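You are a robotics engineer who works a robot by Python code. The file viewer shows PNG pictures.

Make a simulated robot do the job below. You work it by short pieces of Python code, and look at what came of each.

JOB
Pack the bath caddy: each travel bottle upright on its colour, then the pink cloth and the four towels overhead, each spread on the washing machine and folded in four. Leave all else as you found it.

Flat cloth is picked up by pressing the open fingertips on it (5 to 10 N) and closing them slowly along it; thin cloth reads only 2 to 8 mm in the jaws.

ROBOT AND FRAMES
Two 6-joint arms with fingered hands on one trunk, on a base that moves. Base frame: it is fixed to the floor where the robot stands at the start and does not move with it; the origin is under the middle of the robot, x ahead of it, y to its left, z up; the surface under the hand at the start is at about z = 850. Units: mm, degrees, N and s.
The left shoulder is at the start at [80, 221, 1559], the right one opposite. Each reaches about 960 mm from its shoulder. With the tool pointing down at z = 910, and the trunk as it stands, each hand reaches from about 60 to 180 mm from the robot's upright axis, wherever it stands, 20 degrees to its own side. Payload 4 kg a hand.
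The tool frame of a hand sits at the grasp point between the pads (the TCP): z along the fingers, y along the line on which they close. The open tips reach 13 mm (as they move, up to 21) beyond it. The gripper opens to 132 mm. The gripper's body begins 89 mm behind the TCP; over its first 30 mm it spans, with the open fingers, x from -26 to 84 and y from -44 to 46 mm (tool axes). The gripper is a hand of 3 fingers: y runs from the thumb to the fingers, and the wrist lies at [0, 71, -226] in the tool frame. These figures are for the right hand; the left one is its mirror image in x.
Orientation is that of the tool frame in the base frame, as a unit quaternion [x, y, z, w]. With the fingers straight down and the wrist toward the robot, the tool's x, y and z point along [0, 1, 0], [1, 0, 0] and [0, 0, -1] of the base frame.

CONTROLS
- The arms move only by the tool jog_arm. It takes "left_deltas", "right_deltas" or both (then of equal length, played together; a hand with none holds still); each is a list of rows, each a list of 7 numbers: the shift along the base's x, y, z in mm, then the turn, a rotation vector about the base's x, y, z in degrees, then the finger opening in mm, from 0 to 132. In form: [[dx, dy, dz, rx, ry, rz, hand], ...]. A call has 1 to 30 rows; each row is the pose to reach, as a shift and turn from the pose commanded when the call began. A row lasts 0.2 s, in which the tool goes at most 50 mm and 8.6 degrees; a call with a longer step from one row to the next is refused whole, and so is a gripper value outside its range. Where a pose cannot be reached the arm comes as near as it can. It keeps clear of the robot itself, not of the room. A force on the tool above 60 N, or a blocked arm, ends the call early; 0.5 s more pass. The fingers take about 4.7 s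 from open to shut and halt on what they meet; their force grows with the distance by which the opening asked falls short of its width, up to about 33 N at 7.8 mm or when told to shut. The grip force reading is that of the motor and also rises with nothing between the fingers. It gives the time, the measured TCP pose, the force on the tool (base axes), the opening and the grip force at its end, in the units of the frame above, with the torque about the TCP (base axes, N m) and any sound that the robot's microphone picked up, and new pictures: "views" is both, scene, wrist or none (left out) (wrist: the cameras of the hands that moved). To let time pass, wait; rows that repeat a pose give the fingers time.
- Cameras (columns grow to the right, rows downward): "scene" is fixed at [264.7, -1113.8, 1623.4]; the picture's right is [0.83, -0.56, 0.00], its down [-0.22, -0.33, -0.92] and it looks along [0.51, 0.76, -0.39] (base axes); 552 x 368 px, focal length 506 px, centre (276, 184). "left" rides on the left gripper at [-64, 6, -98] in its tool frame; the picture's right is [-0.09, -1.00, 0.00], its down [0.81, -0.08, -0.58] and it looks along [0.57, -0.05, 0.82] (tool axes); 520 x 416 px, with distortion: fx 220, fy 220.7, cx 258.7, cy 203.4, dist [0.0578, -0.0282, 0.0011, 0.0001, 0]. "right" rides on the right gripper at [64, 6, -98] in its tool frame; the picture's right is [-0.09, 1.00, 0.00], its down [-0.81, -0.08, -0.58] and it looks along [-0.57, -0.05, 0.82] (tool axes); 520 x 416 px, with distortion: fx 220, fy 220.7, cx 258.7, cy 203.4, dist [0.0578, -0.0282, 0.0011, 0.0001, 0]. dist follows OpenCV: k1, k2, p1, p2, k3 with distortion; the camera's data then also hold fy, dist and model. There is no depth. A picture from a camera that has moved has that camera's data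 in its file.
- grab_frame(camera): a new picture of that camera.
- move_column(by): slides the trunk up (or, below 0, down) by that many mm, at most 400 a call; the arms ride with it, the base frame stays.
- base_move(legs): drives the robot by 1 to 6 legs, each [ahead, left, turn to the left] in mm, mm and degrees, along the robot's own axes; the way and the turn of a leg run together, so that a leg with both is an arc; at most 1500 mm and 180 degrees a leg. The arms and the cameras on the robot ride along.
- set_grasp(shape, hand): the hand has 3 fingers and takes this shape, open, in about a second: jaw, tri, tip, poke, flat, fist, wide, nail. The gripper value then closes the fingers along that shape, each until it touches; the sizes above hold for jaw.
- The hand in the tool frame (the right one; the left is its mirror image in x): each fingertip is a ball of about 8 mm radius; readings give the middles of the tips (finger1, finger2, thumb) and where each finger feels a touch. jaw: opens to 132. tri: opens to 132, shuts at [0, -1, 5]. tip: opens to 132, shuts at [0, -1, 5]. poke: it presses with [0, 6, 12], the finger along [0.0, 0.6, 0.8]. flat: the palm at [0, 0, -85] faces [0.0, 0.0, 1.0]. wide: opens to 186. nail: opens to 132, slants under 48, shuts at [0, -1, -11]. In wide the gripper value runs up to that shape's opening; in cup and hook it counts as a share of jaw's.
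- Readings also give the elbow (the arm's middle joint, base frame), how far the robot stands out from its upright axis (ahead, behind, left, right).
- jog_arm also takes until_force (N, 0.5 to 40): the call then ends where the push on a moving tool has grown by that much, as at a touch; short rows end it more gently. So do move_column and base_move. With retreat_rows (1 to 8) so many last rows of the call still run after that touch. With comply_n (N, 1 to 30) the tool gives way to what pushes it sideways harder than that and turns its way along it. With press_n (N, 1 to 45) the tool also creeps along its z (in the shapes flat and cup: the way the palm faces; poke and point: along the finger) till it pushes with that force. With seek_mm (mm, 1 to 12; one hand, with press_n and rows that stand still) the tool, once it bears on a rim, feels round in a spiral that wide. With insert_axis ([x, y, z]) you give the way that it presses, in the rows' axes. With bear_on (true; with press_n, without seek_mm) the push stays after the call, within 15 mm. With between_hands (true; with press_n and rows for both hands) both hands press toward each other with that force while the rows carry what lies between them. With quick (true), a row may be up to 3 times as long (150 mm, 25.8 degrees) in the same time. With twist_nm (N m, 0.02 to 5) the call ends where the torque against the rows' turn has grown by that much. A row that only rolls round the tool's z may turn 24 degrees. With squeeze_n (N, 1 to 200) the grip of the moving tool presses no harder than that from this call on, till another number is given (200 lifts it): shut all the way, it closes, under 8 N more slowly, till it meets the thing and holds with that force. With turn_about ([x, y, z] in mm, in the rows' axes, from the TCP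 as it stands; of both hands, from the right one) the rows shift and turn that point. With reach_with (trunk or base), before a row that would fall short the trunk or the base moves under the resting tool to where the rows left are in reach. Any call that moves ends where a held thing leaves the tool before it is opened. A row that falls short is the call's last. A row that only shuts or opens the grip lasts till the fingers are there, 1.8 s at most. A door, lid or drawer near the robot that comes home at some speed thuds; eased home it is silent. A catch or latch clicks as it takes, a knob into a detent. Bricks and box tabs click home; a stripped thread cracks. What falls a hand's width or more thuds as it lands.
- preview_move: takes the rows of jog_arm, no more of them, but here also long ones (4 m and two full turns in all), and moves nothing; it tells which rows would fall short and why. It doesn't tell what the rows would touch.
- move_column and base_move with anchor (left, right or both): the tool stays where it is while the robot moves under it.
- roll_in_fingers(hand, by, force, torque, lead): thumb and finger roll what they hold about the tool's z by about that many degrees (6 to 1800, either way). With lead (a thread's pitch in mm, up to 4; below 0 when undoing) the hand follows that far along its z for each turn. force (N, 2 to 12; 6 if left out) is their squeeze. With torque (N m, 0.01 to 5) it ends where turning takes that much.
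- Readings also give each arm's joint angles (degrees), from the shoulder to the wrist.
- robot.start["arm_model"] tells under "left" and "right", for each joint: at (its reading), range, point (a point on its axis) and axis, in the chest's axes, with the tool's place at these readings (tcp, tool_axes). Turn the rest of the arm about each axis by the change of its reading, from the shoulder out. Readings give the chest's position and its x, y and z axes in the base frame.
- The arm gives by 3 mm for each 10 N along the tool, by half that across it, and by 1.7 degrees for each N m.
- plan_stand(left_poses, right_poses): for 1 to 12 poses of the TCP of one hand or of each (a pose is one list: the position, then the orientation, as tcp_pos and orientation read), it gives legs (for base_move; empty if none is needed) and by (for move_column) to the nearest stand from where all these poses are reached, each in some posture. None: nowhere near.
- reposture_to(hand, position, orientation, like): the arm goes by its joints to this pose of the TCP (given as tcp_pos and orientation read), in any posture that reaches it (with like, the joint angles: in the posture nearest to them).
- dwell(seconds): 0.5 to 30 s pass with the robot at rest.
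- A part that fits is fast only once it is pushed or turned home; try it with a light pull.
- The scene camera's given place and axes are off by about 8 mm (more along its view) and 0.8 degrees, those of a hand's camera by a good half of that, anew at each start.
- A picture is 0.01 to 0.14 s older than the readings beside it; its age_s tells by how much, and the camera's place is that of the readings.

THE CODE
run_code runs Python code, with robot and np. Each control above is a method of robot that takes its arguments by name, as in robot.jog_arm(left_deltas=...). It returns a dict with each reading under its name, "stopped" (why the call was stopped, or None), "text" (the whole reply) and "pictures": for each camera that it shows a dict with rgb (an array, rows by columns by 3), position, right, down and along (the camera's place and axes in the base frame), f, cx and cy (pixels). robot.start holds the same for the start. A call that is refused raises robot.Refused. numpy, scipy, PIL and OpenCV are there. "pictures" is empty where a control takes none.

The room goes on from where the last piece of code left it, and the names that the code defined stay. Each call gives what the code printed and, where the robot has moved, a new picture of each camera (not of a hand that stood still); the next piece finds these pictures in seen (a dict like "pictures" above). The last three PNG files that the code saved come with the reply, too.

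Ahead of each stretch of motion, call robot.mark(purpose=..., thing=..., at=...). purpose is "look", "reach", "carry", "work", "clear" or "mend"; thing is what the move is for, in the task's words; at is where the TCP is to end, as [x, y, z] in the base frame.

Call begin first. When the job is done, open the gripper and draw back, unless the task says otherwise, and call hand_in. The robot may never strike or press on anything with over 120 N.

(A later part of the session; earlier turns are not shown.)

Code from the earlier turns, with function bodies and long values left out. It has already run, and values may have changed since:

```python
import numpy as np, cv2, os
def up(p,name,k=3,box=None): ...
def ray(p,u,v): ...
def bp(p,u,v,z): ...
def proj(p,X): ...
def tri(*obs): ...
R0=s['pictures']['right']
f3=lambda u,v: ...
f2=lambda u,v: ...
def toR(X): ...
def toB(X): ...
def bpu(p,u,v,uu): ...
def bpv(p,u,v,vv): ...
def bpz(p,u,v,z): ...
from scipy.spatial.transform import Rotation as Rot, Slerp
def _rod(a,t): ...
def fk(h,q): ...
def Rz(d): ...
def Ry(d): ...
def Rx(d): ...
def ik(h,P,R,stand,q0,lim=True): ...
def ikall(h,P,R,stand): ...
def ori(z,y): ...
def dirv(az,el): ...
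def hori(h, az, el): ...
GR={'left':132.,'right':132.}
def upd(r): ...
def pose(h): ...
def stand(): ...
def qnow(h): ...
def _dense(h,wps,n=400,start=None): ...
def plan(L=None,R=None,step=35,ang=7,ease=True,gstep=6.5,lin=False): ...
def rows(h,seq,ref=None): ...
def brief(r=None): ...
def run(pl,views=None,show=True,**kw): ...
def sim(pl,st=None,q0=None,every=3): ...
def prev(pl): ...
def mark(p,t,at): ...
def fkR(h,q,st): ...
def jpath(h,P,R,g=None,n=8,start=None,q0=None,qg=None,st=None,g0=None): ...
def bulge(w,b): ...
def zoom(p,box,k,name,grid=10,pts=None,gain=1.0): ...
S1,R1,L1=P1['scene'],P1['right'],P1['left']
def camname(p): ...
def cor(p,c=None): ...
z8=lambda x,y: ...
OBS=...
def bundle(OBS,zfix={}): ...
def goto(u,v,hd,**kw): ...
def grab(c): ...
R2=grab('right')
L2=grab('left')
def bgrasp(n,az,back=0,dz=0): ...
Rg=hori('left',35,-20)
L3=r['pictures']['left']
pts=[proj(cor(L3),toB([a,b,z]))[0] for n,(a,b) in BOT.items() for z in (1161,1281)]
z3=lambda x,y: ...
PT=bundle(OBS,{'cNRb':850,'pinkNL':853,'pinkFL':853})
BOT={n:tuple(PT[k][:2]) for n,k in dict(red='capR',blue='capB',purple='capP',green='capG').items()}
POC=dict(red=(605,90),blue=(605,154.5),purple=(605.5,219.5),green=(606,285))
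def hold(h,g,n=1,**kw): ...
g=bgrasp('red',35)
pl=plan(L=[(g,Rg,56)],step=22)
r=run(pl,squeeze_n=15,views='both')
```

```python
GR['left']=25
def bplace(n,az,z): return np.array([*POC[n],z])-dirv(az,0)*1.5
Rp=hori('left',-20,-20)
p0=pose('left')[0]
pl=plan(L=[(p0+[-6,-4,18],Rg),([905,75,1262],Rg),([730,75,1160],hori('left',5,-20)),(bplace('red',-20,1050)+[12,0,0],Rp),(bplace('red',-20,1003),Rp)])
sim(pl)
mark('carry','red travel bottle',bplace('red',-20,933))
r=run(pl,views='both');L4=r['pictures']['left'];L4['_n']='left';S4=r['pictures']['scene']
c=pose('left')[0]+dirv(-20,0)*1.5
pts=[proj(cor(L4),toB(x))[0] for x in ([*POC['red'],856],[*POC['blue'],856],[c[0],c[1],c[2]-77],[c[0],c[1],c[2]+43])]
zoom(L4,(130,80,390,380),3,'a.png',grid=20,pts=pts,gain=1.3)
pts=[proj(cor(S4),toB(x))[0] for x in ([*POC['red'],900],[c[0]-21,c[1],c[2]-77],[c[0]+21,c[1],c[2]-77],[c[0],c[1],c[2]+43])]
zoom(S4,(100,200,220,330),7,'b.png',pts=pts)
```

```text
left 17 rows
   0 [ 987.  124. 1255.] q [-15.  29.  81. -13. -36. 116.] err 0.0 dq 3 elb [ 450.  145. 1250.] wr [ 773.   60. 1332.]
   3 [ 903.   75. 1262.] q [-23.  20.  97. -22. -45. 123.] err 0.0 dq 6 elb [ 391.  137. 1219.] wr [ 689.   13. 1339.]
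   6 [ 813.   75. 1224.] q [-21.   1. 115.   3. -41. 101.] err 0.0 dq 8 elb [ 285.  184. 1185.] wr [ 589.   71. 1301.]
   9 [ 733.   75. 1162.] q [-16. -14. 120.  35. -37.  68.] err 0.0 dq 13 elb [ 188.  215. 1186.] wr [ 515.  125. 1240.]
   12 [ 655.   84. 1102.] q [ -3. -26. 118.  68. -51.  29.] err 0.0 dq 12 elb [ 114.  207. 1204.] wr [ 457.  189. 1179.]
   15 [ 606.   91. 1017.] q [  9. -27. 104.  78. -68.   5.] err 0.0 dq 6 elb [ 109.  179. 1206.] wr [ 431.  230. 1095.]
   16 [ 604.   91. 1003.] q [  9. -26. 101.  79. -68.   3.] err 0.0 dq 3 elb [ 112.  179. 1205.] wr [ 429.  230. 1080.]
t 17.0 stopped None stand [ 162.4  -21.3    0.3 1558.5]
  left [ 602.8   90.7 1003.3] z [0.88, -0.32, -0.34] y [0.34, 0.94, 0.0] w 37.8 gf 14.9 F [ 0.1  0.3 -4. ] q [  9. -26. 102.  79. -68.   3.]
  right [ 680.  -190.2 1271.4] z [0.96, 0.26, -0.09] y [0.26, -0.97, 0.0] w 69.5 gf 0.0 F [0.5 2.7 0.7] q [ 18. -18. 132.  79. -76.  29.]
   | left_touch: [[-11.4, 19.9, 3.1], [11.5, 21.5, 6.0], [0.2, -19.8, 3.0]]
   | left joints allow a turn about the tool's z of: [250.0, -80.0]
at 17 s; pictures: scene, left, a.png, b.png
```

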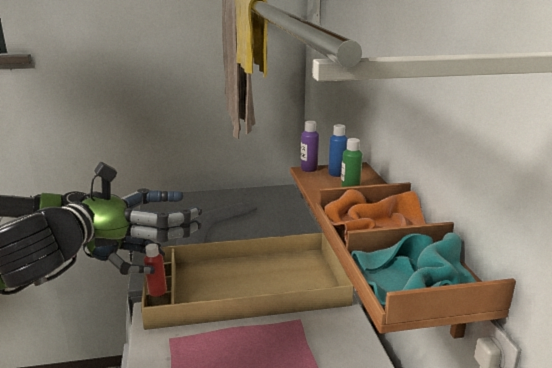

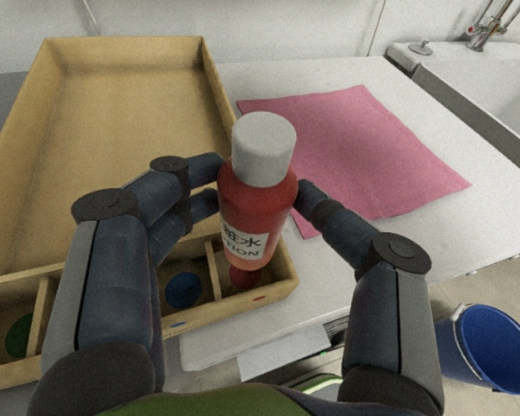

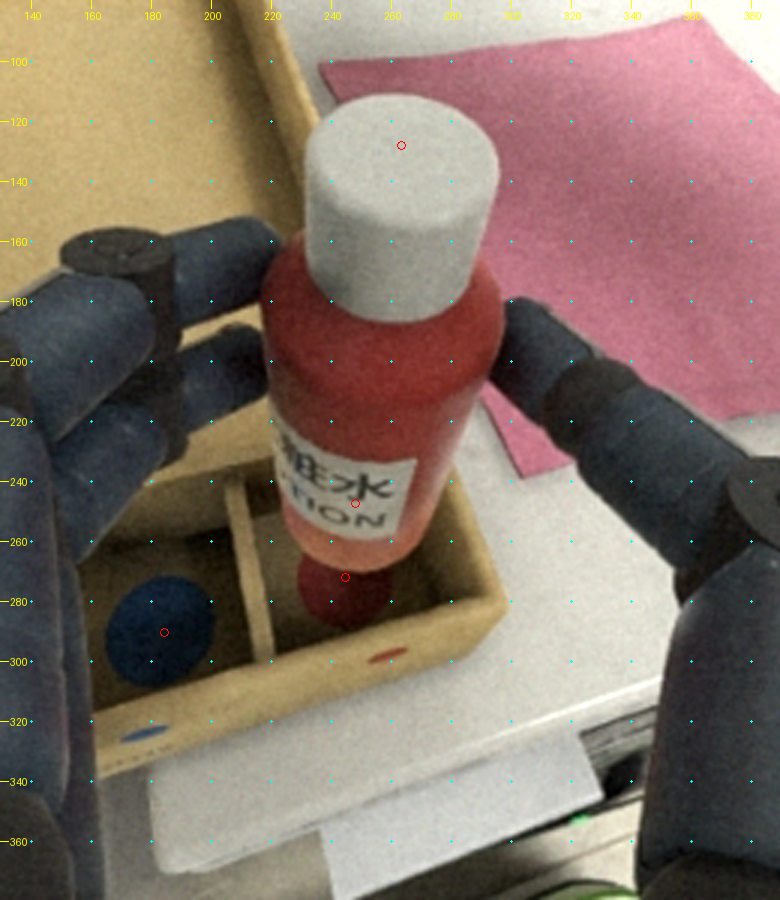

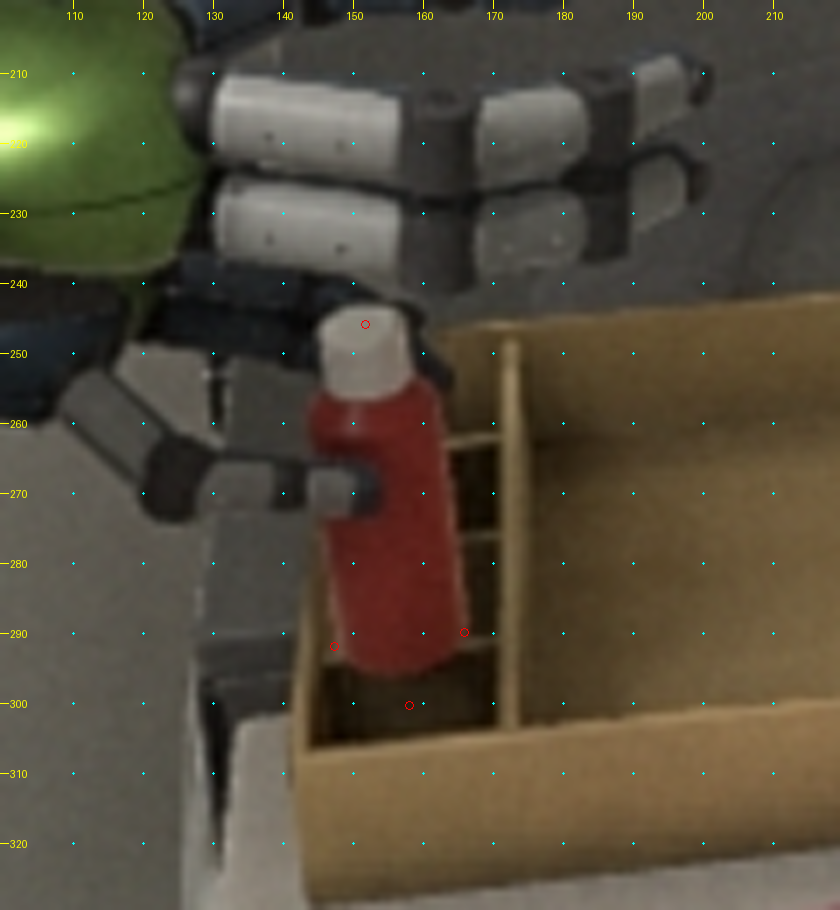

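```python
r=run(plan(L=[(bplace('red',-20,945),Rp)],step=22),show=False)
print(r['stopped'],pose('left')[0],r['left_wrist_force'])
r=run(plan(L=[(bplace('red',-20,927),Rp)],step=3,ease=False),until_force=3.5,views='wrist')
```

```text
None [603.5  90.8 945. ] [0.0, 0.3, -4.4]
t 20.1 stopped stopped in row 6 (left hand): the force on the tool changed by as much as was asked; the commanded pose now lies on the row's line, as far along as the tool got stand [ 162.4  -21.3    0.3 1558.4]
  left [604.5  90.  934.5] z [0.88, -0.32, -0.34] y [0.34, 0.94, 0.0] w 37.8 gf 15.4 F [ 0.3  0.1 -3.7] q [  9. -22.  86.  84. -66.  -9.]
  right [ 680.2 -190.  1271.3] z [0.96, 0.26, -0.09] y [0.26, -0.97, 0.0] w 69.5 gf 0.0 F [0.5 2.6 0.9] q [ 18. -18. 132.  79. -76.  29.]
   | left_touch: [[-10.9, 19.1, 4.1], [10.9, 21.4, 5.1], [-0.8, -20.8, 3.2]]
   | left joints allow a turn about the tool's z of: [250.0, -80.0]
   | stopped in row 6 (left hand): the force on the tool changed by as much as was asked; the commanded pose now lies on the row's line, as far along as the tool got
at 20 s; pictures: scene, left
```

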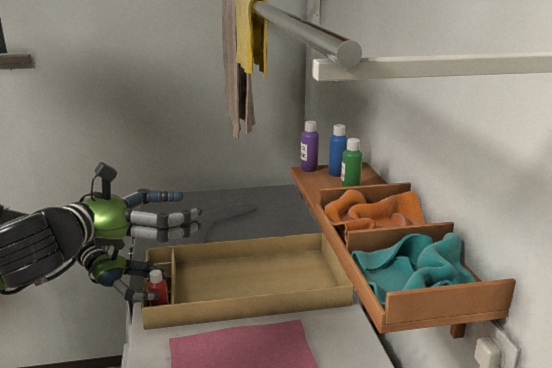

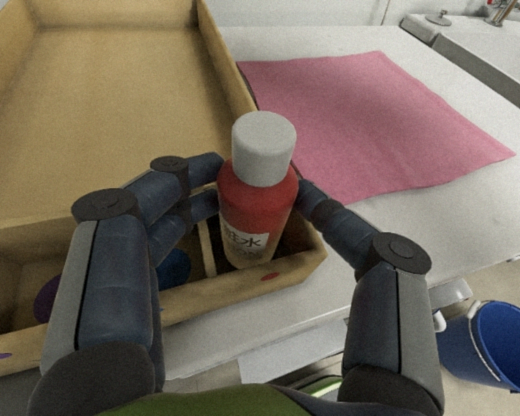

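```python
def tool_bp(p,h,u,v,x,tcp,R):
    o,d=ray(cor(p),u,v);o=R.T@(toR(o)-tcp);d=R.T@toR(d);return o+d*(x-o[0])/d[0]
L5=r['pictures']['left'];L5['_n']='left';tp,tR=pose('left')
for n,(u,v,x) in dict(bigdisc=(103,200,-26),smalldisc=(168,162,-22),thumbdisc=(401,248,-14),thumbsmall=(325,213,-8),tipouter=(205,153,-14),midouter=(135,178,-14)).items(): print('w38',n,tool_bp(L5,'left',u,v,x,tp,tR))
tp=np.array([939.8,89.2,1248.7]);tR=Rg
for n,(u,v,x) in dict(bigdisc=(78,208,-26),smalldisc=(142,164,-22),thumbdisc=(418,257,-14),thumbsmall=(345,212,-8),tipouter=(180,150,-14),midouter=(112,183,-14)).items(): print('w61',n,tool_bp(L3,'left',u,v,x,tp,tR))
up(L5,'a.png',2)
```

```text
w38 bigdisc [-26.   46.2 -49.6]
w38 smalldisc [-22.   40.1 -13.7]
w38 thumbdisc [-14.  -51.5 -47.9]
w38 thumbsmall [ -8.  -32.2 -22.7]
w38 tipouter [-14.   30.6  17.9]
w38 midouter [-14.   54.4 -16.4]
w61 bigdisc [-26.   50.  -55.2]
w61 smalldisc [-22.   49.2 -19. ]
w61 thumbdisc [-14.  -54.6 -52.6]
w61 thumbsmall [ -8.  -41.8 -21.6]
w61 tipouter [-14.   45.   17.6]
w61 midouter [-14.   61.1 -23. ]
at 20 s; pictures: a.png
```

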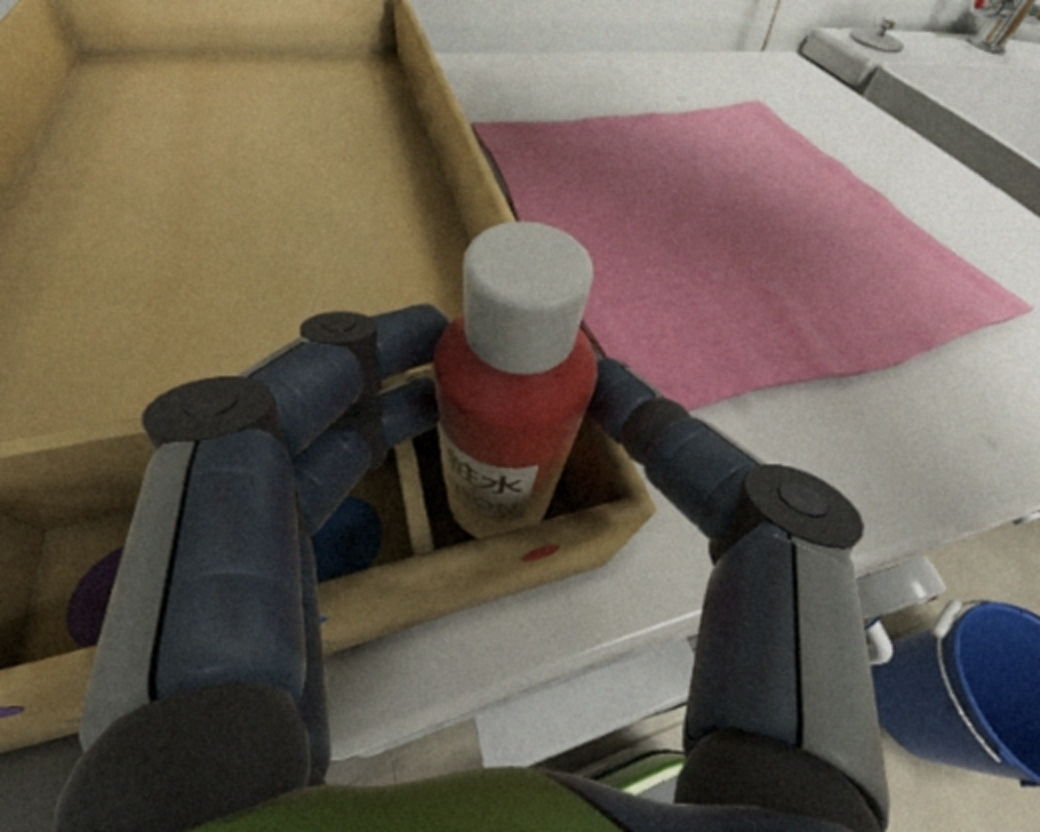

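```python
def release(h,g,up_=70,back=0):
    p,R=pose(h);return [(p,R,g)]
def bottle_next(n,az,w=60,dz=0,rel=56,via=None):
    p,R=pose('left');Rg=hori('left',az,-20);GR['left']=rel
    pl=plan(L=[(p+[-4,0,75],R,rel),(via if via is not None else [700,(p[1]+BOT[n][1])/2-30,1170],hori('left',az*.5,-20),w),(bgrasp(n,az,85,14+dz),Rg,w)])
    pl['left']=[(p,R,rel)]+pl['left']
    sim(pl,every=5)
    mark('reach',n+' travel bottle',bgrasp(n,az))
    r=run(pl,show=False)
    if r['stopped']: brief(r);return r
    g=bgrasp(n,az,0,dz)
    pl=plan(L=[(g,Rg,w-4)],step=22);pl['left']+=[(g,Rg,25)]
    return run(pl,views='both')
r=bottle_next('green',10,dz=2)
```

```text
left 18 rows
   0 [605.  90. 934.] q [  8. -22.  85.  84. -66.  -9.] err 0.0 dq 0 elb [ 141.  185. 1196.] wr [ 429.  228. 1012.]
   5 [ 624.   72. 1085.] q [ -7. -30. 117.  71. -46.  25.] err 0.0 dq 11 elb [  90.  218. 1214.] wr [ 427.  178. 1162.]
   10 [ 744.   38. 1197.] q [-22. -10. 121.  21. -39.  83.] err 0.0 dq 5 elb [ 218.  210. 1183.] wr [ 526.   85. 1275.]
   15 [ 907.   34. 1251.] q [-17.  16. 100.  23. -45.  82.] err 0.0 dq 6 elb [ 376.  161. 1209.] wr [ 686.   70. 1328.]
   17 [ 956.   34. 1254.] q [-15.  23.  90.  24. -42.  80.] err 0.0 dq 3 elb [ 418.  153. 1229.] wr [ 735.   67. 1331.]
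t 28.0 stopped None stand [ 162.4  -21.3    0.3 1558.5]
  left [1041.1   48.9 1239.8] z [0.93, 0.16, -0.34] y [-0.18, 0.98, -0.01] w 38.6 gf 15.0 F [-0.6 -0.5 -3.6] q [-12.  35.  69.  36. -35.  68.]
  right [ 680.3 -190.5 1271.4] z [0.96, 0.26, -0.09] y [0.26, -0.97, 0.0] w 69.5 gf 0.0 F [0.5 2.6 0.6] q [ 18. -18. 132.  79. -76.  29.]
   | left_touch: [[-9.8, 20.6, 3.0], [11.2, 20.7, 4.9], [-0.7, -19.5, 3.0]]
   | left joints allow a turn about the tool's z of: [300.0, -30.0]
at 28 s; pictures: scene, left
```

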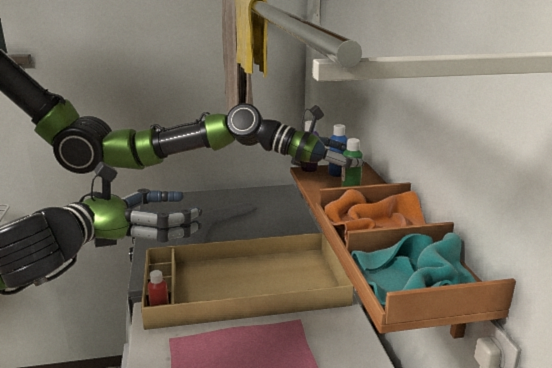

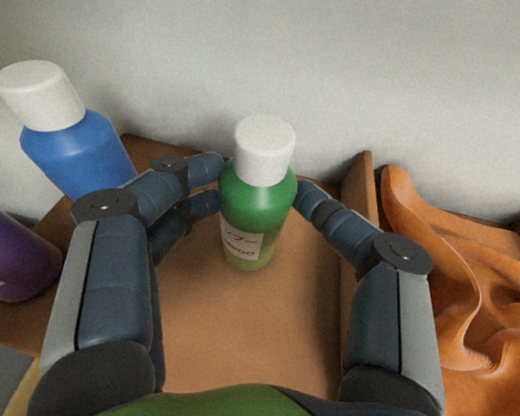

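```python
def bottle_put(n,az0,az,dv=0,dz=0,mid=None,stop_above=False):
    GR['left']=25;p0,R0_=pose('left');Rp=hori('left',az,-20);o=np.array([0,dv,0]);d=dirv(az0,0)
    k=(p0[0]-905)/d[0]
    out=p0-d*min(k,150)+[0,0,24]
    pl=plan(L=[(p0-d*7+[0,0,18],R0_),(out,R0_),(mid if mid is not None else [740,(out[1]+POC[n][1])/2,1170],hori('left',(az0+az)/2,-20)),(bplace(n,az,1075)+o+[10,-3,0],Rp),(bplace(n,az,1010)+o,Rp)])
    sim(pl,every=5)
    mark('carry',n+' travel bottle',bplace(n,az,934)+o)
    if not stop_above:
        pl['left']+=[(bplace(n,az,z+dz)+o,Rp,25) for z in (990,970,955,945)]
    r=run(pl,show=False,views='both' if stop_above else None)
    if r['stopped'] or stop_above: brief(r);return r
    return run(plan(L=[(bplace(n,az,928+dz)+o,Rp)],step=3,ease=False),until_force=3.5,views='both')
r=bottle_put('green',10,-10,dv=3.5,dz=2)
```

```text
left 20 rows
   0 [1035.   48. 1258.] q [-12.  35.  72.  33. -37.  71.] err 0.0 dq 3 elb [ 482.  150. 1273.] wr [ 813.   80. 1334.]
   5 [ 865.   36. 1256.] q [-17.  10. 109.  22. -47.  83.] err 0.0 dq 6 elb [ 342.  169. 1197.] wr [ 645.   77. 1333.]
   10 [ 752.  143. 1179.] q [  2. -12. 120.  54. -54.  50.] err 0.0 dq 8 elb [ 203.  198. 1184.] wr [ 539.  211. 1256.]
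   15 [ 642.  260. 1112.] q [ 38. -20. 116.  74. -88.  20.] err 0.0 dq 8 elb [ 170.  143. 1193.] wr [ 440.  356. 1189.]
   19 [ 605.  289. 1010.] q [ 49. -17.  96.  73. -98.  -0.] err 0.0 dq 3 elb [ 195.  144. 1189.] wr [ 408.  395. 1087.]
t 35.2 stopped stopped in row 6 (left hand): the force on the tool changed by as much as was asked; the commanded pose now lies on the row's line, as far along as the tool got stand [ 162.4  -21.3    0.3 1558.4]
  left [604.4 289.1 936.4] z [0.93, -0.16, -0.34] y [0.17, 0.99, 0.0] w 39.1 gf 15.2 F [-0.7 -0.2 -2.9] q [ 50. -12.  79.  72. -94. -13.]
  right [ 680.3 -189.7 1271.3] z [0.96, 0.26, -0.09] y [0.26, -0.97, 0.0] w 69.5 gf 0.1 F [0.8 2.9 0.6] q [ 18. -18. 132.  79. -76.  29.]
   | left_touch: [[-11.1, 21.7, 2.8], [11.8, 21.5, 5.5], [-0.4, -20.1, 3.6]]
   | left joints allow a turn about the tool's z of: [110.0, -140.0]
   | stopped in row 6 (left hand): the force on the tool changed by as much as was asked; the commanded pose now lies on the row's line, as far along as the tool got
at 35 s; pictures: scene, left
```

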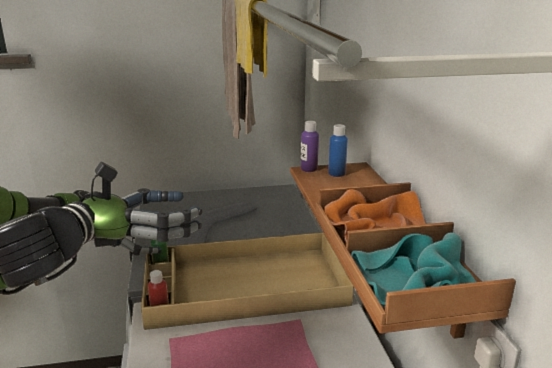

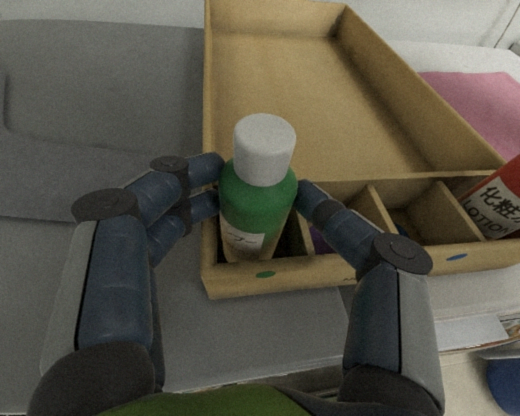

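```python
p,R=pose('left');az=60;Rg=hori('left',az,-20);GR['left']=56
pl=plan(L=[(p+[-4,0,75],R,56),([700,150,1160],hori('left',15,-20),54),([880,50,1250],hori('left',45,-20),53),(bgrasp('blue',az,70,12),Rg,53)])
pl['left']=[(p,R,56)]+pl['left']
sim(pl,every=3);prev(pl)
print(ikall('left',bgrasp('blue',az),Rg,stand()))
```

```text
left 22 rows
   0 [604. 289. 936.] q [ 50. -12.  79.  71. -94. -13.] err 0.0 dq 0 elb [ 215.  167. 1184.] wr [ 408.  395. 1013.]
   3 [ 601.  288. 1023.] q [ 50. -19. 100.  73. -97.   2.] err 0.0 dq 8 elb [ 188.  135. 1191.] wr [ 401.  388. 1100.]
   6 [ 636.  231. 1097.] q [ 27. -28. 118.  73. -67.  20.] err 0.0 dq 12 elb [ 116.  135. 1209.] wr [ 421.  291. 1174.]
   9 [ 688.  162. 1150.] q [ -5. -24. 125.  44. -36.  58.] err 0.0 dq 17 elb [ 124.  209. 1201.] wr [ 466.  184. 1227.]
   12 [ 754.  105. 1202.] q [-23.  -8. 121. -10. -38. 113.] err 0.0 dq 13 elb [ 228.  206. 1182.] wr [ 532.   77. 1279.]
   15 [ 835.   59. 1243.] q [-30.  12. 104. -34. -49. 135.] err 0.0 dq 7 elb [ 344.  143. 1201.] wr [ 624.  -17. 1320.]
   18 [ 934.   58. 1250.] q [-28.  32.  75. -51. -49. 153.] err 0.0 dq 11 elb [ 448.   93. 1262.] wr [ 747.  -64. 1327.]
   21 [1009.   91. 1250.] q [-23.  49.  44. -64. -45. 172.] err 0.0 dq 7 elb [ 526.   78. 1344.] wr [ 842.  -57. 1327.]
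left hand would fall short: row 7, 8, 9, 10, 11, 12, 13, 14, 15, 16, 17, 18, 19, 20, 21, 22 (row 7: the arm would meet the robot's body; short by 33.0 mm and 3.0 degrees; another posture of the arm reaches the last pose; with reach_with the robot looks for a place from which the rows are in reach)
left fingertips at the last pose, as now bent (base frame): [[954.0, -293.0, 1260.0], [947.0, -298.0, 1237.0], [980.0, -338.0, 1249.0]]
[(array([-17.5,  53.7,  33.5, 112.1,  37.1,  -3.2]), array([ 552.1,  104. , 1368.6]), array([ 876.9,    3.6, 1315.1]))]
at 35 s; pictures: scene
```

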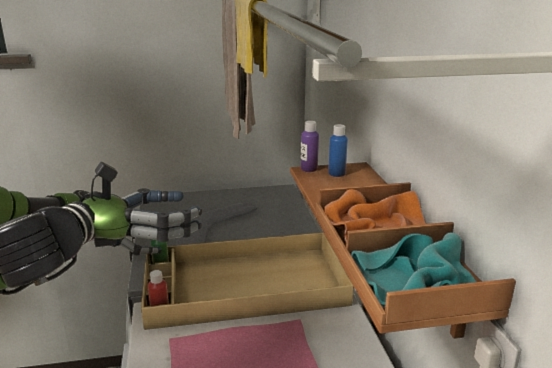

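```python
for az in (50,55):
  for el in (-20,-25,-30,-35):
    o=[]
    for back,dz in ((70,12),(2,0)):
        q,e,pts=ik('left',bgrasp('blue',az,back,dz),hori('left',az,el),stand(),np.array([-20,45,50,-50,-45,160.]));o.append((q.round(0).tolist(),round(e,1),pts[4].round(0).tolist()))
    print(az,el,o)
```

```text
50 -20 [([-21.0, 39.0, 63.0, -47.0, -40.0, 151.0], 0.0, [808.0, -18.0, 1327.0]), ([-16.0, 44.0, 52.0, -47.0, -31.0, 153.0], 0.0, [852.0, 34.0, 1315.0])]
50 -25 [([-21.0, 40.0, 65.0, -40.0, -43.0, 148.0], 0.0, [813.0, -13.0, 1345.0]), ([-15.0, 45.0, 53.0, -38.0, -35.0, 147.0], 0.0, [857.0, 39.0, 1333.0])]
50 -30 [([-20.0, 41.0, 66.0, -33.0, -46.0, 145.0], 0.0, [819.0, -6.0, 1363.0]), ([-14.0, 46.0, 54.0, -30.0, -38.0, 143.0], 0.0, [863.0, 46.0, 1351.0])]
50 -35 [([-19.0, 42.0, 66.0, -27.0, -50.0, 143.0], 0.0, [826.0, 2.0, 1379.0]), ([-13.0, 47.0, 54.0, -24.0, -42.0, 140.0], 0.0, [870.0, 54.0, 1367.0])]
55 -20 [([-23.0, 43.0, 55.0, -56.0, -42.0, 161.0], 0.0, [824.0, -38.0, 1327.0]), ([-17.0, 48.0, 44.0, -58.0, -34.0, 164.0], 0.0, [863.0, 17.0, 1315.0])]
55 -25 [([-22.0, 44.0, 57.0, -48.0, -45.0, 157.0], 0.0, [829.0, -32.0, 1345.0]), ([-16.0, 49.0, 46.0, -48.0, -37.0, 158.0], 0.0, [868.0, 23.0, 1333.0])]
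55 -30 [([-21.0, 45.0, 58.0, -41.0, -47.0, 154.0], 0.0, [834.0, -25.0, 1363.0]), ([-15.0, 49.0, 48.0, -40.0, -39.0, 154.0], 0.0, [873.0, 31.0, 1351.0])]
55 -35 [([-20.0, 46.0, 59.0, -35.0, -50.0, 152.0], 0.0, [840.0, -16.0, 1380.0]), ([-14.0, 50.0, 49.0, -32.0, -42.0, 150.0], 0.0, [879.0, 40.0, 1368.0])]
at 35 s; pictures: none, as the robot has not moved
```

```python
def ok(pl):
    N=len(next(iter(pl.values())));idx=np.unique(np.linspace(0,N-1,min(N,30)).round().astype(int))
    r=robot.preview_move(**{h+'_deltas':rows(h,[seq[i] for i in idx]) for h,seq in pl.items()})
    g='every row is in reach' in r['text']
    if not g: print(r['text'])
    return g
p,R=pose('left');az=55;Rg=hori('left',az,-20);GR['left']=56
pl=plan(L=[(p+[2,0,75],R,56),([695,235,1110],hori('left',0,-20),54),([790,125,1215],hori('left',22,-20),52),([900,60,1250],hori('left',45,-20),51),(bgrasp('blue',az,60,10),Rg,51)])
pl['left']=[(p,R,56)]+pl['left']
sim(pl,every=4)
if ok(pl):
    mark('reach','blue travel bottle',bgrasp('blue',az))
    r=run(pl,views='both');L6=r['pictures']['left'];L6['_n']='left'
    pts=[proj(cor(L6),toB([*BOT[n],z]))[0] for n in ('blue','purple') for z in (1161,1281)]
    zoom(L6,(0,0,420,300),3,'a.png',grid=20,pts=pts)
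```

```text
left 21 rows
   0 [604. 289. 936.] q [ 50. -12.  79.  71. -94. -13.] err 0.0 dq 0 elb [ 215.  167. 1184.] wr [ 408.  395. 1013.]
   4 [ 628.  278. 1052.] q [ 43. -19. 105.  75. -90.   9.] err 0.0 dq 6 elb [ 178.  140. 1192.] wr [ 425.  371. 1129.]
   8 [ 716.  213. 1136.] q [ 14. -18. 118.  64. -57.  37.] err 0.0 dq 10 elb [ 167.  180. 1190.] wr [ 499.  266. 1213.]
   12 [ 789.  126. 1214.] q [-15.  -4. 119.   7. -40.  96.] err 0.0 dq 16 elb [ 251.  198. 1182.] wr [ 566.  113. 1292.]
   16 [ 901.   60. 1250.] q [-28.  24.  88. -42. -48. 143.] err 0.0 dq 11 elb [ 408.  113. 1232.] wr [ 701.  -40. 1327.]
   20 [1010.  103. 1248.] q [-22.  44.  54. -56. -41. 162.] err 0.0 dq 4 elb [ 510.   95. 1316.] wr [ 830.  -30. 1325.]
t 41.9 stopped None stand [ 162.4  -21.3    0.3 1558.5]
  left [1010.4  102.5 1247.9] z [0.55, 0.77, -0.34] y [-0.81, 0.58, 0.0] w 52.2 gf 0.2 F [-0.8 -1.9 -2.4] q [-21.  43.  56. -55. -42. 160.]
  right [ 680.4 -190.9 1271.2] z [0.96, 0.26, -0.09] y [0.26, -0.97, 0.0] w 69.5 gf 0.0 F [0.5 2.6 0.5] q [ 18. -18. 132.  79. -76.  29.]
   | left joints allow a turn about the tool's z of: [80.0, 0.0]
at 42 s; pictures: scene, left, a.png
```

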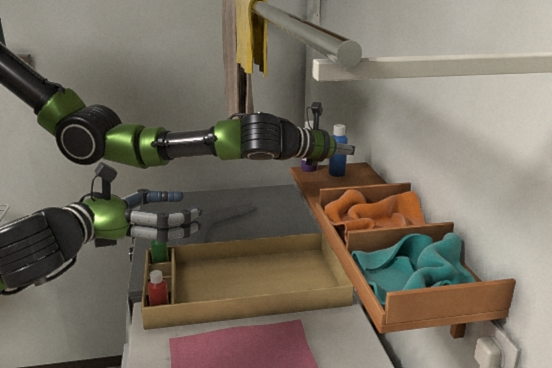

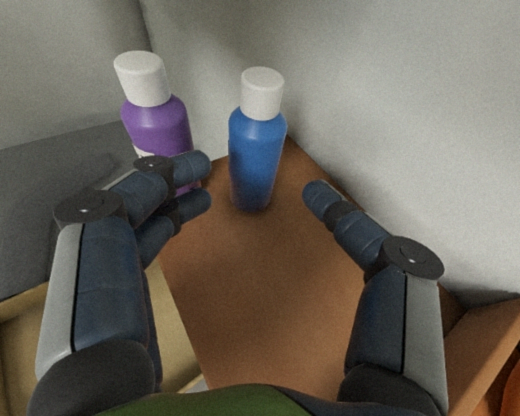

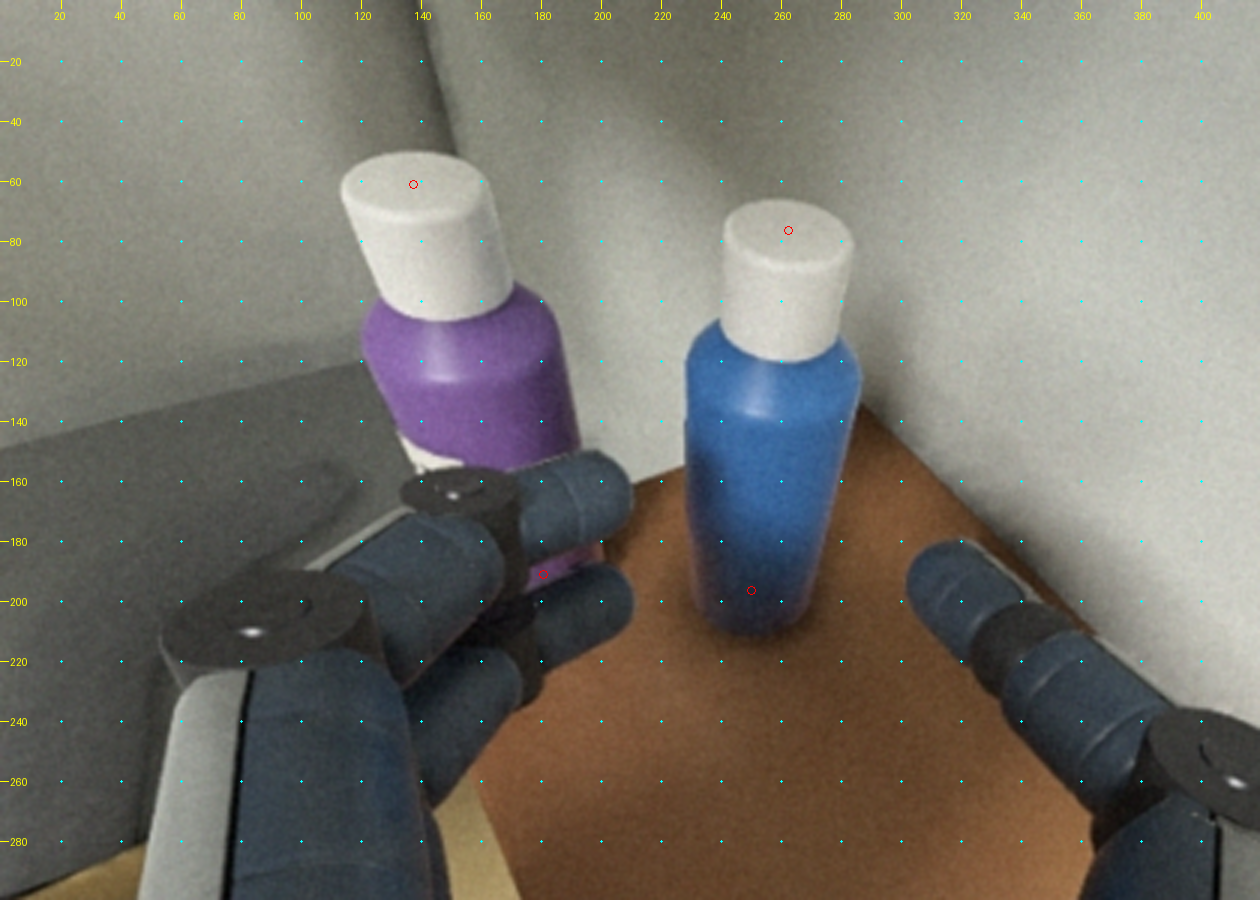

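```python
g=bgrasp('blue',55,1.5)+dirv(-35,0)*1.0
pl=plan(L=[(g,Rg,51)],step=20);pl['left']+=[(g,Rg,25)]
r=run(pl,views='both')
```

```text
t 44.8 stopped None stand [ 162.4  -21.3    0.3 1558.5]
  left [1043.9  150.4 1237.8] z [0.54, 0.77, -0.34] y [-0.82, 0.57, 0.0] w 39.1 gf 15.3 F [-0.4 -1.6 -2.6] q [-16.  48.  46. -56. -35. 163.]
  right [ 680.5 -190.7 1271.2] z [0.96, 0.26, -0.09] y [0.26, -0.97, 0.0] w 69.5 gf 0.0 F [0.6 2.3 0.6] q [ 18. -18. 132.  79. -76.  29.]
   | left_touch: [[-10.7, 20.7, 2.5], [10.9, 20.7, 4.7], [-0.3, -20.3, 3.5]]
   | left joints allow a turn about the tool's z of: [70.0, 0.0]
at 45 s; pictures: scene, left
```

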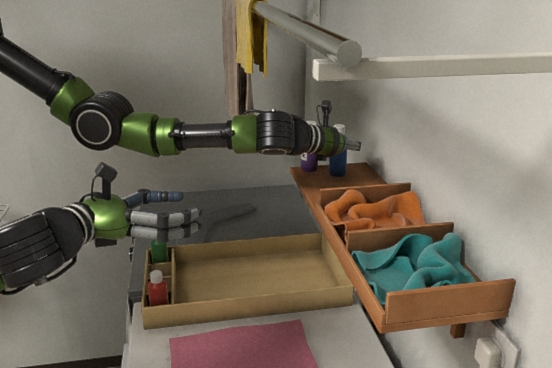

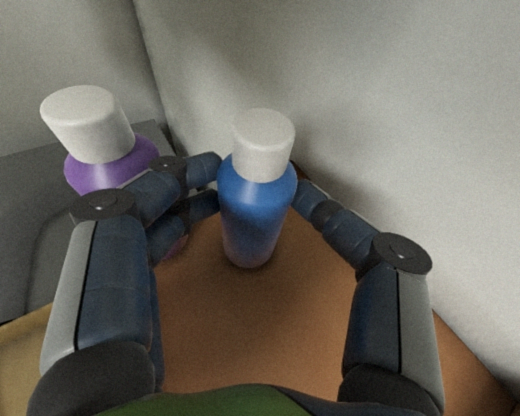

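```python
def bottle_put(n,az0,az,dv=0,dz=0,mid=None,stop_above=False,out=None):
    GR['left']=25;p0,R0_=pose('left');Rp=hori('left',az,-20);o=np.array([0,dv,0]);d=dirv(az0,0)
    if out is None: out=p0-d*min((p0[0]-905)/d[0],110)+[0,0,24]
    pl=plan(L=[(p0-d*7+[0,0,18],R0_),(out,R0_)]+(mid or [])+[(bplace(n,az,1070)+o+[22,-3,0],Rp),(bplace(n,az,1010)+o,Rp)])
    if not stop_above:
        pl['left']+=[(bplace(n,az,z+dz)+o,Rp,25) for z in (990,970,955,945)]
    sim(pl,every=5)
    if not ok(pl): return None
    mark('carry',n+' travel bottle',bplace(n,az,934)+o)
    r=run(pl,show=False,views='both' if stop_above else None)
    if r['stopped'] or stop_above: brief(r);return r
    return run(plan(L=[(bplace(n,az,928+dz)+o,Rp)],step=3,ease=False),until_force=3.5,views='both')
r=bottle_put('blue',55,-24,dv=-3,mid=[([880,55,1258],hori('left',40,-20)),([750,100,1170],hori('left',5,-20))])
```

```text
left 24 rows
   0 [1040.  145. 1255.] q [-17.  48.  48. -54. -37. 160.] err 0.0 dq 3 elb [ 532.  112. 1336.] wr [ 861.   12. 1333.]
   5 [ 920.   56. 1260.] q [-28.  28.  84. -42. -48. 144.] err 0.0 dq 12 elb [ 427.  105. 1245.] wr [ 722.  -47. 1338.]
   10 [ 785.   85. 1200.] q [-18.  -5. 117.  15. -39.  89.] err 0.0 dq 17 elb [ 246.  199. 1182.] wr [ 562.   99. 1277.]
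   15 [ 658.  139. 1107.] q [ 15. -22. 116.  73. -73.  22.] err 0.0 dq 11 elb [ 139.  172. 1197.] wr [ 471.  261. 1184.]
   20 [604. 152. 990.] q [ 27. -21.  95.  74. -89.  -3.] err 0.0 dq 4 elb [ 156.  154. 1195.] wr [ 439.  303. 1067.]
   23 [604. 152. 945.] q [ 27. -18.  85.  75. -87. -10.] err 0.0 dq 2 elb [ 173.  163. 1190.] wr [ 439.  303. 1022.]
t 52.8 stopped stopped in row 6 (left hand): the force on the tool changed by as much as was asked; the commanded pose now lies on the row's line, as far along as the tool got stand [ 162.4  -21.3    0.3 1558.4]
  left [604.2 152.2 934.1] z [0.86, -0.38, -0.34] y [0.41, 0.91, -0.0] w 38.0 gf 15.0 F [-0.  -0.7 -1. ] q [ 28. -17.  82.  75. -87. -12.]
  right [ 680.3 -190.1 1271.1] z [0.96, 0.26, -0.09] y [0.26, -0.97, 0.0] w 69.5 gf 0.0 F [0.5 2.5 1.2] q [ 18. -18. 132.  79. -76.  29.]
   | left_touch: [[-10.6, 19.9, 3.5], [10.9, 20.2, 4.7], [0.1, -21.2, 2.9]]
   | left joints allow a turn about the tool's z of: [210.0, -110.0]
   | stopped in row 6 (left hand): the force on the tool changed by as much as was asked; the commanded pose now lies on the row's line, as far along as the tool got
at 53 s; pictures: scene, left
```

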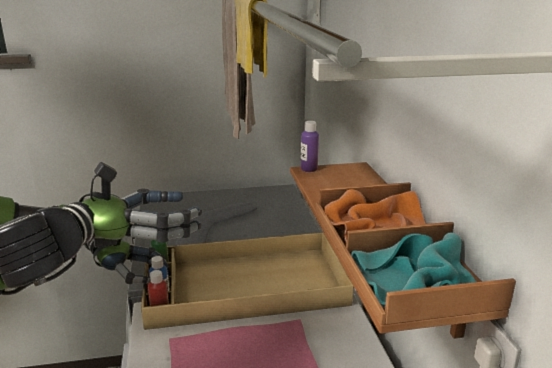

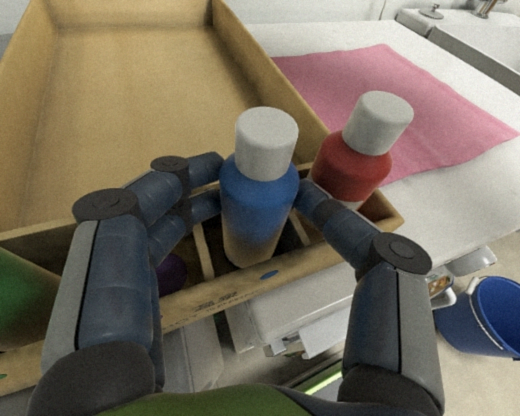

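```python
p,R=pose('left');az=25;Rg=hori('left',az,-20);GR['left']=48
pl=plan(L=[(p+[0,0,75],R,48),([715,140,1150],hori('left',0,-20),54),([830,135,1240],hori('left',20,-20),58),(bgrasp('purple',az,70,10),Rg,58)])
pl['left']=[(p,R,48)]+pl['left']
g=bgrasp('purple',az,1.5)
pl['left']+=[(bgrasp('purple',az,b,b/7),Rg,56) for b in (50,28,10,1.5)]+[(g,Rg,25)]
sim(pl,every=4)
if ok(pl):
    mark('reach','purple travel bottle',g)
    r=run(pl,views='both')
```

```text
left 22 rows
   0 [604. 152. 934.] q [ 27. -17.  82.  75. -87. -12.] err 0.0 dq 0 elb [ 179.  166. 1189.] wr [ 439.  303. 1011.]
   4 [ 618.  150. 1051.] q [ 23. -25. 109.  76. -81.   9.] err 0.0 dq 7 elb [ 127.  151. 1203.] wr [ 437.  282. 1128.]
   8 [ 712.  140. 1147.] q [  3. -19. 120.  60. -52.  42.] err 0.0 dq 10 elb [ 158.  196. 1191.] wr [ 500.  213. 1224.]
   12 [ 812.  135. 1235.] q [-10.  -1. 119.  20. -46.  85.] err 0.0 dq 10 elb [ 274.  194. 1183.] wr [ 589.  140. 1312.]
   16 [ 922.  164. 1248.] q [ -8.  16. 100.  13. -42.  91.] err 0.0 dq 3 elb [ 379.  182. 1208.] wr [ 700.  139. 1325.]
   20 [ 984.  193. 1238.] q [ -4.  24.  86.  21. -38.  83.] err 0.0 dq 2 elb [ 429.  188. 1232.] wr [ 762.  168. 1315.]
   21 [ 984.  193. 1238.] q [ -4.  24.  86.  21. -38.  83.] err 0.0 dq 0 elb [ 429.  188. 1232.] wr [ 762.  168. 1315.]
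t 59.9 stopped None stand [ 162.4  -21.3    0.3 1558.5]
  left [ 983.7  192.9 1237.8] z [0.85, 0.39, -0.34] y [-0.42, 0.91, 0.0] w 36.5 gf 14.6 F [-0.7 -1.5 -3.4] q [ -4.  24.  87.  22. -38.  82.]
  right [ 680.4 -190.3 1271.3] z [0.96, 0.26, -0.09] y [0.26, -0.97, 0.0] w 69.5 gf 0.0 F [0.5 2.8 0.9] q [ 18. -18. 132.  79. -76.  29.]
   | left_touch: [[-11.1, 21.3, 4.4], [11.8, 21.8, 4.7], [0.0, -19.9, 3.5]]
   | left joints allow a turn about the tool's z of: [300.0, -30.0]
at 60 s; pictures: scene, left
```

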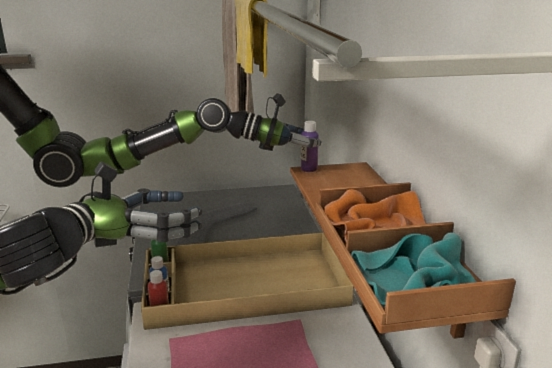

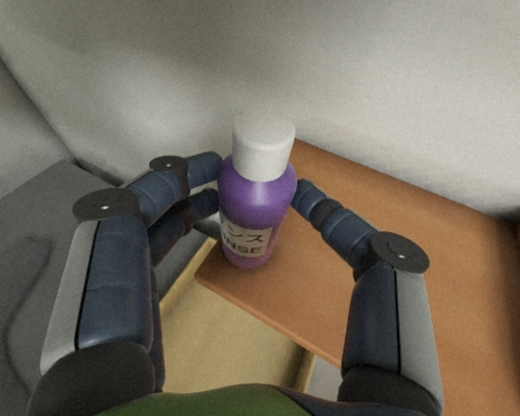

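```python
POC['purple']=(602.5,219.3)
r=bottle_put('purple',25,3,mid=[([760,170,1180],hori('left',10,-20))])
```

```text
left 20 rows
   0 [ 978.  190. 1256.] q [ -4.  24.  90.  20. -41.  84.] err 0.0 dq 3 elb [ 427.  187. 1231.] wr [ 755.  165. 1332.]
   5 [ 823.  161. 1226.] q [ -5.  -0. 117.  28. -46.  78.] err 0.0 dq 7 elb [ 278.  197. 1184.] wr [ 599.  169. 1303.]
   10 [ 684.  194. 1130.] q [ 10. -24. 121.  63. -50.  37.] err 0.0 dq 8 elb [ 127.  179. 1200.] wr [ 465.  240. 1208.]
   15 [ 601.  219. 1010.] q [ 29. -30. 105.  80. -65.   3.] err 0.0 dq 3 elb [ 106.  125. 1215.] wr [ 386.  279. 1087.]
   19 [601. 219. 945.] q [ 29. -26.  90.  85. -64.  -8.] err 0.0 dq 2 elb [ 130.  138. 1204.] wr [ 386.  279. 1022.]
left hand would fall short: row 13, 14, 15, 16, 17, 18, 19, 20 (row 13: the arm would meet the robot's body; short by 26.0 mm and 1.0 degrees; no clear posture reaches the last pose from here; it does with the base 71.0 mm ahead and 71.0 to the left; it does with the tool turned by [-5.0, 2.0, -14.0] degrees about the base axes; with reach_with the robot looks for a place from which the rows are in reach)
left fingertips at the last pose, as now bent (base frame): [[656.0, -16.0, 955.0], [648.0, -13.0, 932.0], [633.0, -64.0, 944.0]]
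at 60 s; pictures: scene
```

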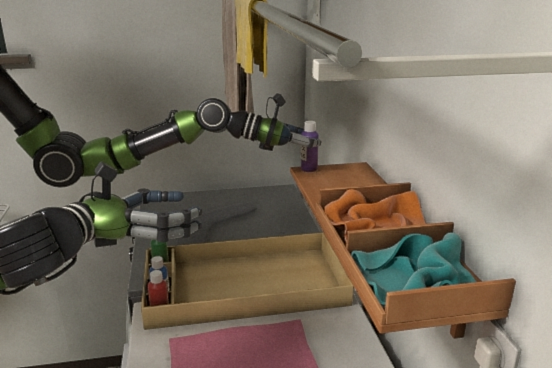

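```python
p0,R0_=pose('left');d=dirv(25,0);POC['purple']=(602.5,218)
for az in (-3,-6,-9):
    Rp=hori('left',az,-20)
    pl=plan(L=[(p0-d*7+[0,0,18],R0_),(p0-d*90+[0,0,24],R0_),([760,180,1160],hori('left',5,-20)),(bplace('purple',az,1050)+[45,-3,0],Rp),(bplace('purple',az,1000),Rp),(bplace('purple',az,945),Rp)])
    print(az,ok(pl))
```

```text
left hand would fall short: row 15, 16, 17 (row 15: the arm would meet the robot's body; short by 24.0 mm and 0.0 degrees; another posture of the arm reaches the last pose; with reach_with the robot looks for a place from which the rows are in reach)
left fingertips at the last pose, as now bent (base frame): [[657.0, -19.0, 955.0], [650.0, -16.0, 932.0], [629.0, -64.0, 944.0]]
-3 False
-6 True
-9 True
at 60 s; pictures: scene
```

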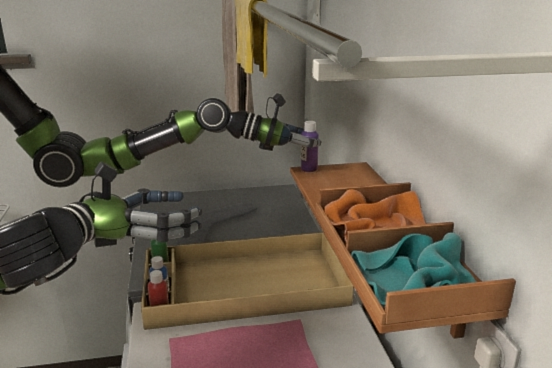

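```python
az=-6;Rp=hori('left',az,-20);GR['left']=25
pl=plan(L=[(p0-d*7+[0,0,18],R0_),(p0-d*90+[0,0,24],R0_),([760,180,1160],hori('left',5,-20)),(bplace('purple',az,1050)+[45,-3,0],Rp),(bplace('purple',az,1000),Rp)])
pl['left']+=[(bplace('purple',az,z),Rp,25) for z in (985,968,955,945)]
if ok(pl):
    mark('carry','purple travel bottle',bplace('purple',az,934))
    r=run(pl,show=False)
    if not r['stopped']: r=run(plan(L=[(bplace('purple',az,928),Rp)],step=3,ease=False),until_force=3.5,views='both')
    else: brief(r)
```

```text
t 66.9 stopped stopped in row 6 (left hand): the force on the tool changed by as much as was asked; the commanded pose now lies on the row's line, as far along as the tool got stand [ 162.4  -21.3    0.3 1558.4]
  left [601.4 218.3 934.6] z [0.93, -0.1, -0.35] y [0.1, 0.99, 0.0] w 36.7 gf 15.0 F [ 0.3 -1.  -2.7] q [ 35. -21.  86.  79. -77. -10.]
  right [ 680.2 -190.  1271.2] z [0.96, 0.26, -0.09] y [0.26, -0.97, 0.0] w 69.5 gf 0.0 F [0.7 2.6 1.3] q [ 18. -18. 132.  79. -76.  29.]
   | left_touch: [[-11.6, 21.2, 3.5], [11.3, 21.4, 4.9], [0.1, -20.6, 4.8]]
   | left joints allow a turn about the tool's z of: [50.0, -90.0]
   | stopped in row 6 (left hand): the force on the tool changed by as much as was asked; the commanded pose now lies on the row's line, as far along as the tool got
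at 67 s; pictures: scene, left
```

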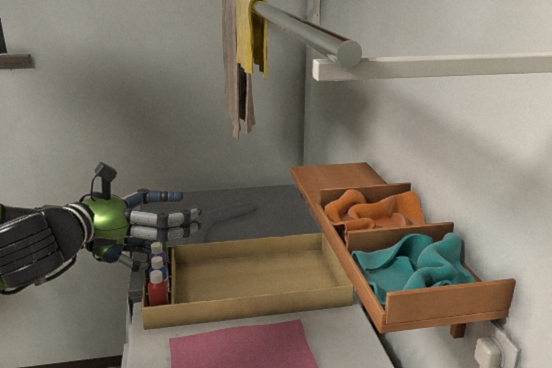

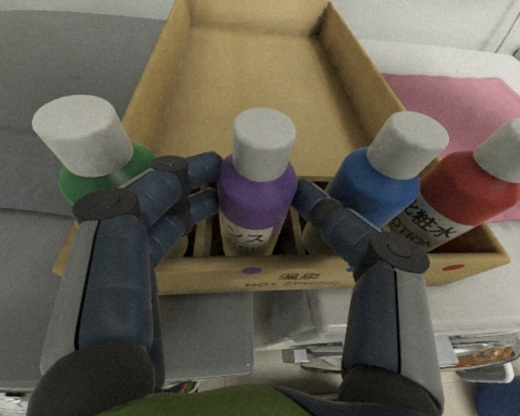

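```python
def dn(psi,tx=0,ty=0):
    # fingers down, tool y toward azimuth psi; then fingers leaned toward +u by tx and toward +v by ty
    R=ori([0,0,-1],dirv(psi,0));return Rot.from_rotvec(np.radians([ty,-tx,0])).as_matrix()@R
def feas(h,P,R,st):
    sg=1 if h=='left' else -1
    best=None
    for q0 in ([0,40,60,0,-80,0],[0,40,60,30,-70,90],[0,40,60,-30,-70,-90],[0,40,60,10,-50,160],[0,40,60,-10,-50,-160]):
        q,e,pts=ik(h,P,R,st,np.array(q0,float))
        if e<1 and q[4]<0: return q,pts
    return None
import time;t0=time.time()
for cz in (1558,1400,1300):
  st=(185,-140,0,cz);print('chest',cz)
  for psi in (0,-30,-60,-90,-120,-150,-165,180,150,120,90,60,30):
    row=[]
    for P in ([640,-270,860],[785,-270,860],[930,-270,860],[640,-140,860],[785,-140,860],[930,-140,860],[785,-270,1050],[785,-140,1050]):
        f=feas('right',P,dn(psi),st);row.append('%4d/%4d'%(f[0][4],f[0][5]) if f else '    -    ')
    print('%5d'%psi,' '.join(row))
print(time.time()-t0)
```

```text
chest 1558
    0 -115/  12     -         -     -107/  26     -         -         -         -    
  -30 -109/  38     -         -      -99/  51     -         -         -         -    
  -60  -97/  62     -         -      -85/  75     -         -     -115/  76 -105/  84
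  -90  -80/  85  -71/  76     -      -67/  99  -57/  80     -      -99/ 101  -89/ 110
 -120  -60/ 111  -55/ 105     -      -48/ 131  -44/ 116     -      -83/ 126  -74/ 138
 -150  -43/ 150  -40/ 143     -         -      -32/ 165     -      -71/ 156  -66/ 171
 -165     -      -36/ 170     -      -42/-152  -32/-163     -         -      -66/-170
  180  -42/-155  -36/-161     -      -49/-130  -37/-136     -      -69/-168  -69/-153
  150  -58/-114  -49/-116     -      -68/ -98  -52/ -97     -      -78/-136  -82/-122
  120  -78/ -87  -66/ -85     -      -86/ -74     -         -      -93/-109  -98/ -96
   90  -95/ -64  -73/ -54     -      -99/ -50     -         -     -110/ -84 -113/ -70
   60 -108/ -40     -         -     -107/ -25     -         -         -         -    
   30 -114/ -14     -         -     -110/   0     -         -         -         -    
chest 1400
    0     -         -         -         -         -         -         -         -    
  -30     -         -         -         -     -113/  53     -         -         -    
  -60     -     -111/  72     -     -106/  92 -101/  81     -         -         -    
  -90 -100/ 103  -95/  97     -      -88/ 116  -85/ 107     -         -     -107/ 124
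 -120  -82/ 127  -79/ 123  -63/ 111  -73/ 145  -70/ 135  -47/ 113 -103/ 139  -95/ 148
 -150  -68/ 159  -66/ 155  -52/ 148     -      -61/ 171  -43/ 161  -94/ 163     -    
 -165     -         -      -49/ 169  -68/-160  -61/-169     -         -      -90/-172
  180  -68/-162  -64/-167  -49/-168  -73/-143  -65/-151  -44/-150  -93/-171  -92/-159
  150  -80/-130  -74/-133  -58/-128  -89/-115  -78/-119     -      -99/-147 -101/-135
  120  -98/-105  -90/-106  -66/ -91 -107/ -92  -94/ -93     -     -111/-124 -114/-112
   90     -     -106/ -81     -         -     -108/ -66     -         -         -    
   60     -         -         -         -         -         -         -         -    
   30     -         -         -         -         -         -         -         -    
chest 1300
    0     -         -         -         -         -         -         -         -    
  -30     -         -         -         -         -         -         -         -    
  -60     -         -         -         -     -113/  92     -         -         -    
  -90 -113/ 114 -107/ 108  -91/  93 -101/ 126  -97/ 116  -79/  97     -         -    
 -120  -97/ 136  -92/ 132  -78/ 122  -88/ 151  -84/ 142  -69/ 130 -114/ 147 -107/ 154
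 -150  -86/ 163  -81/ 159  -68/ 154     -      -77/ 172  -61/ 165 -108/ 166     -    
 -165     -         -      -66/ 171  -85/-164  -77/-171     -         -         -    
  180  -85/-166  -79/-169  -66/-170  -89/-150  -79/-156  -63/-157     -     -104/-163
  150  -95/-139  -87/-141  -73/-137 -102/-125  -90/-128  -72/-123 -111/-153 -111/-142
  120 -111/-116 -101/-116  -85/-107     -     -105/-103     -         -         -    
   90     -         -      -94/ -76     -         -         -         -         -    
   60     -         -         -         -         -         -         -         -    
   30     -         -         -         -         -         -         -         -    
20.044434785842896
at 67 s; pictures: none, as the robot has not moved
```

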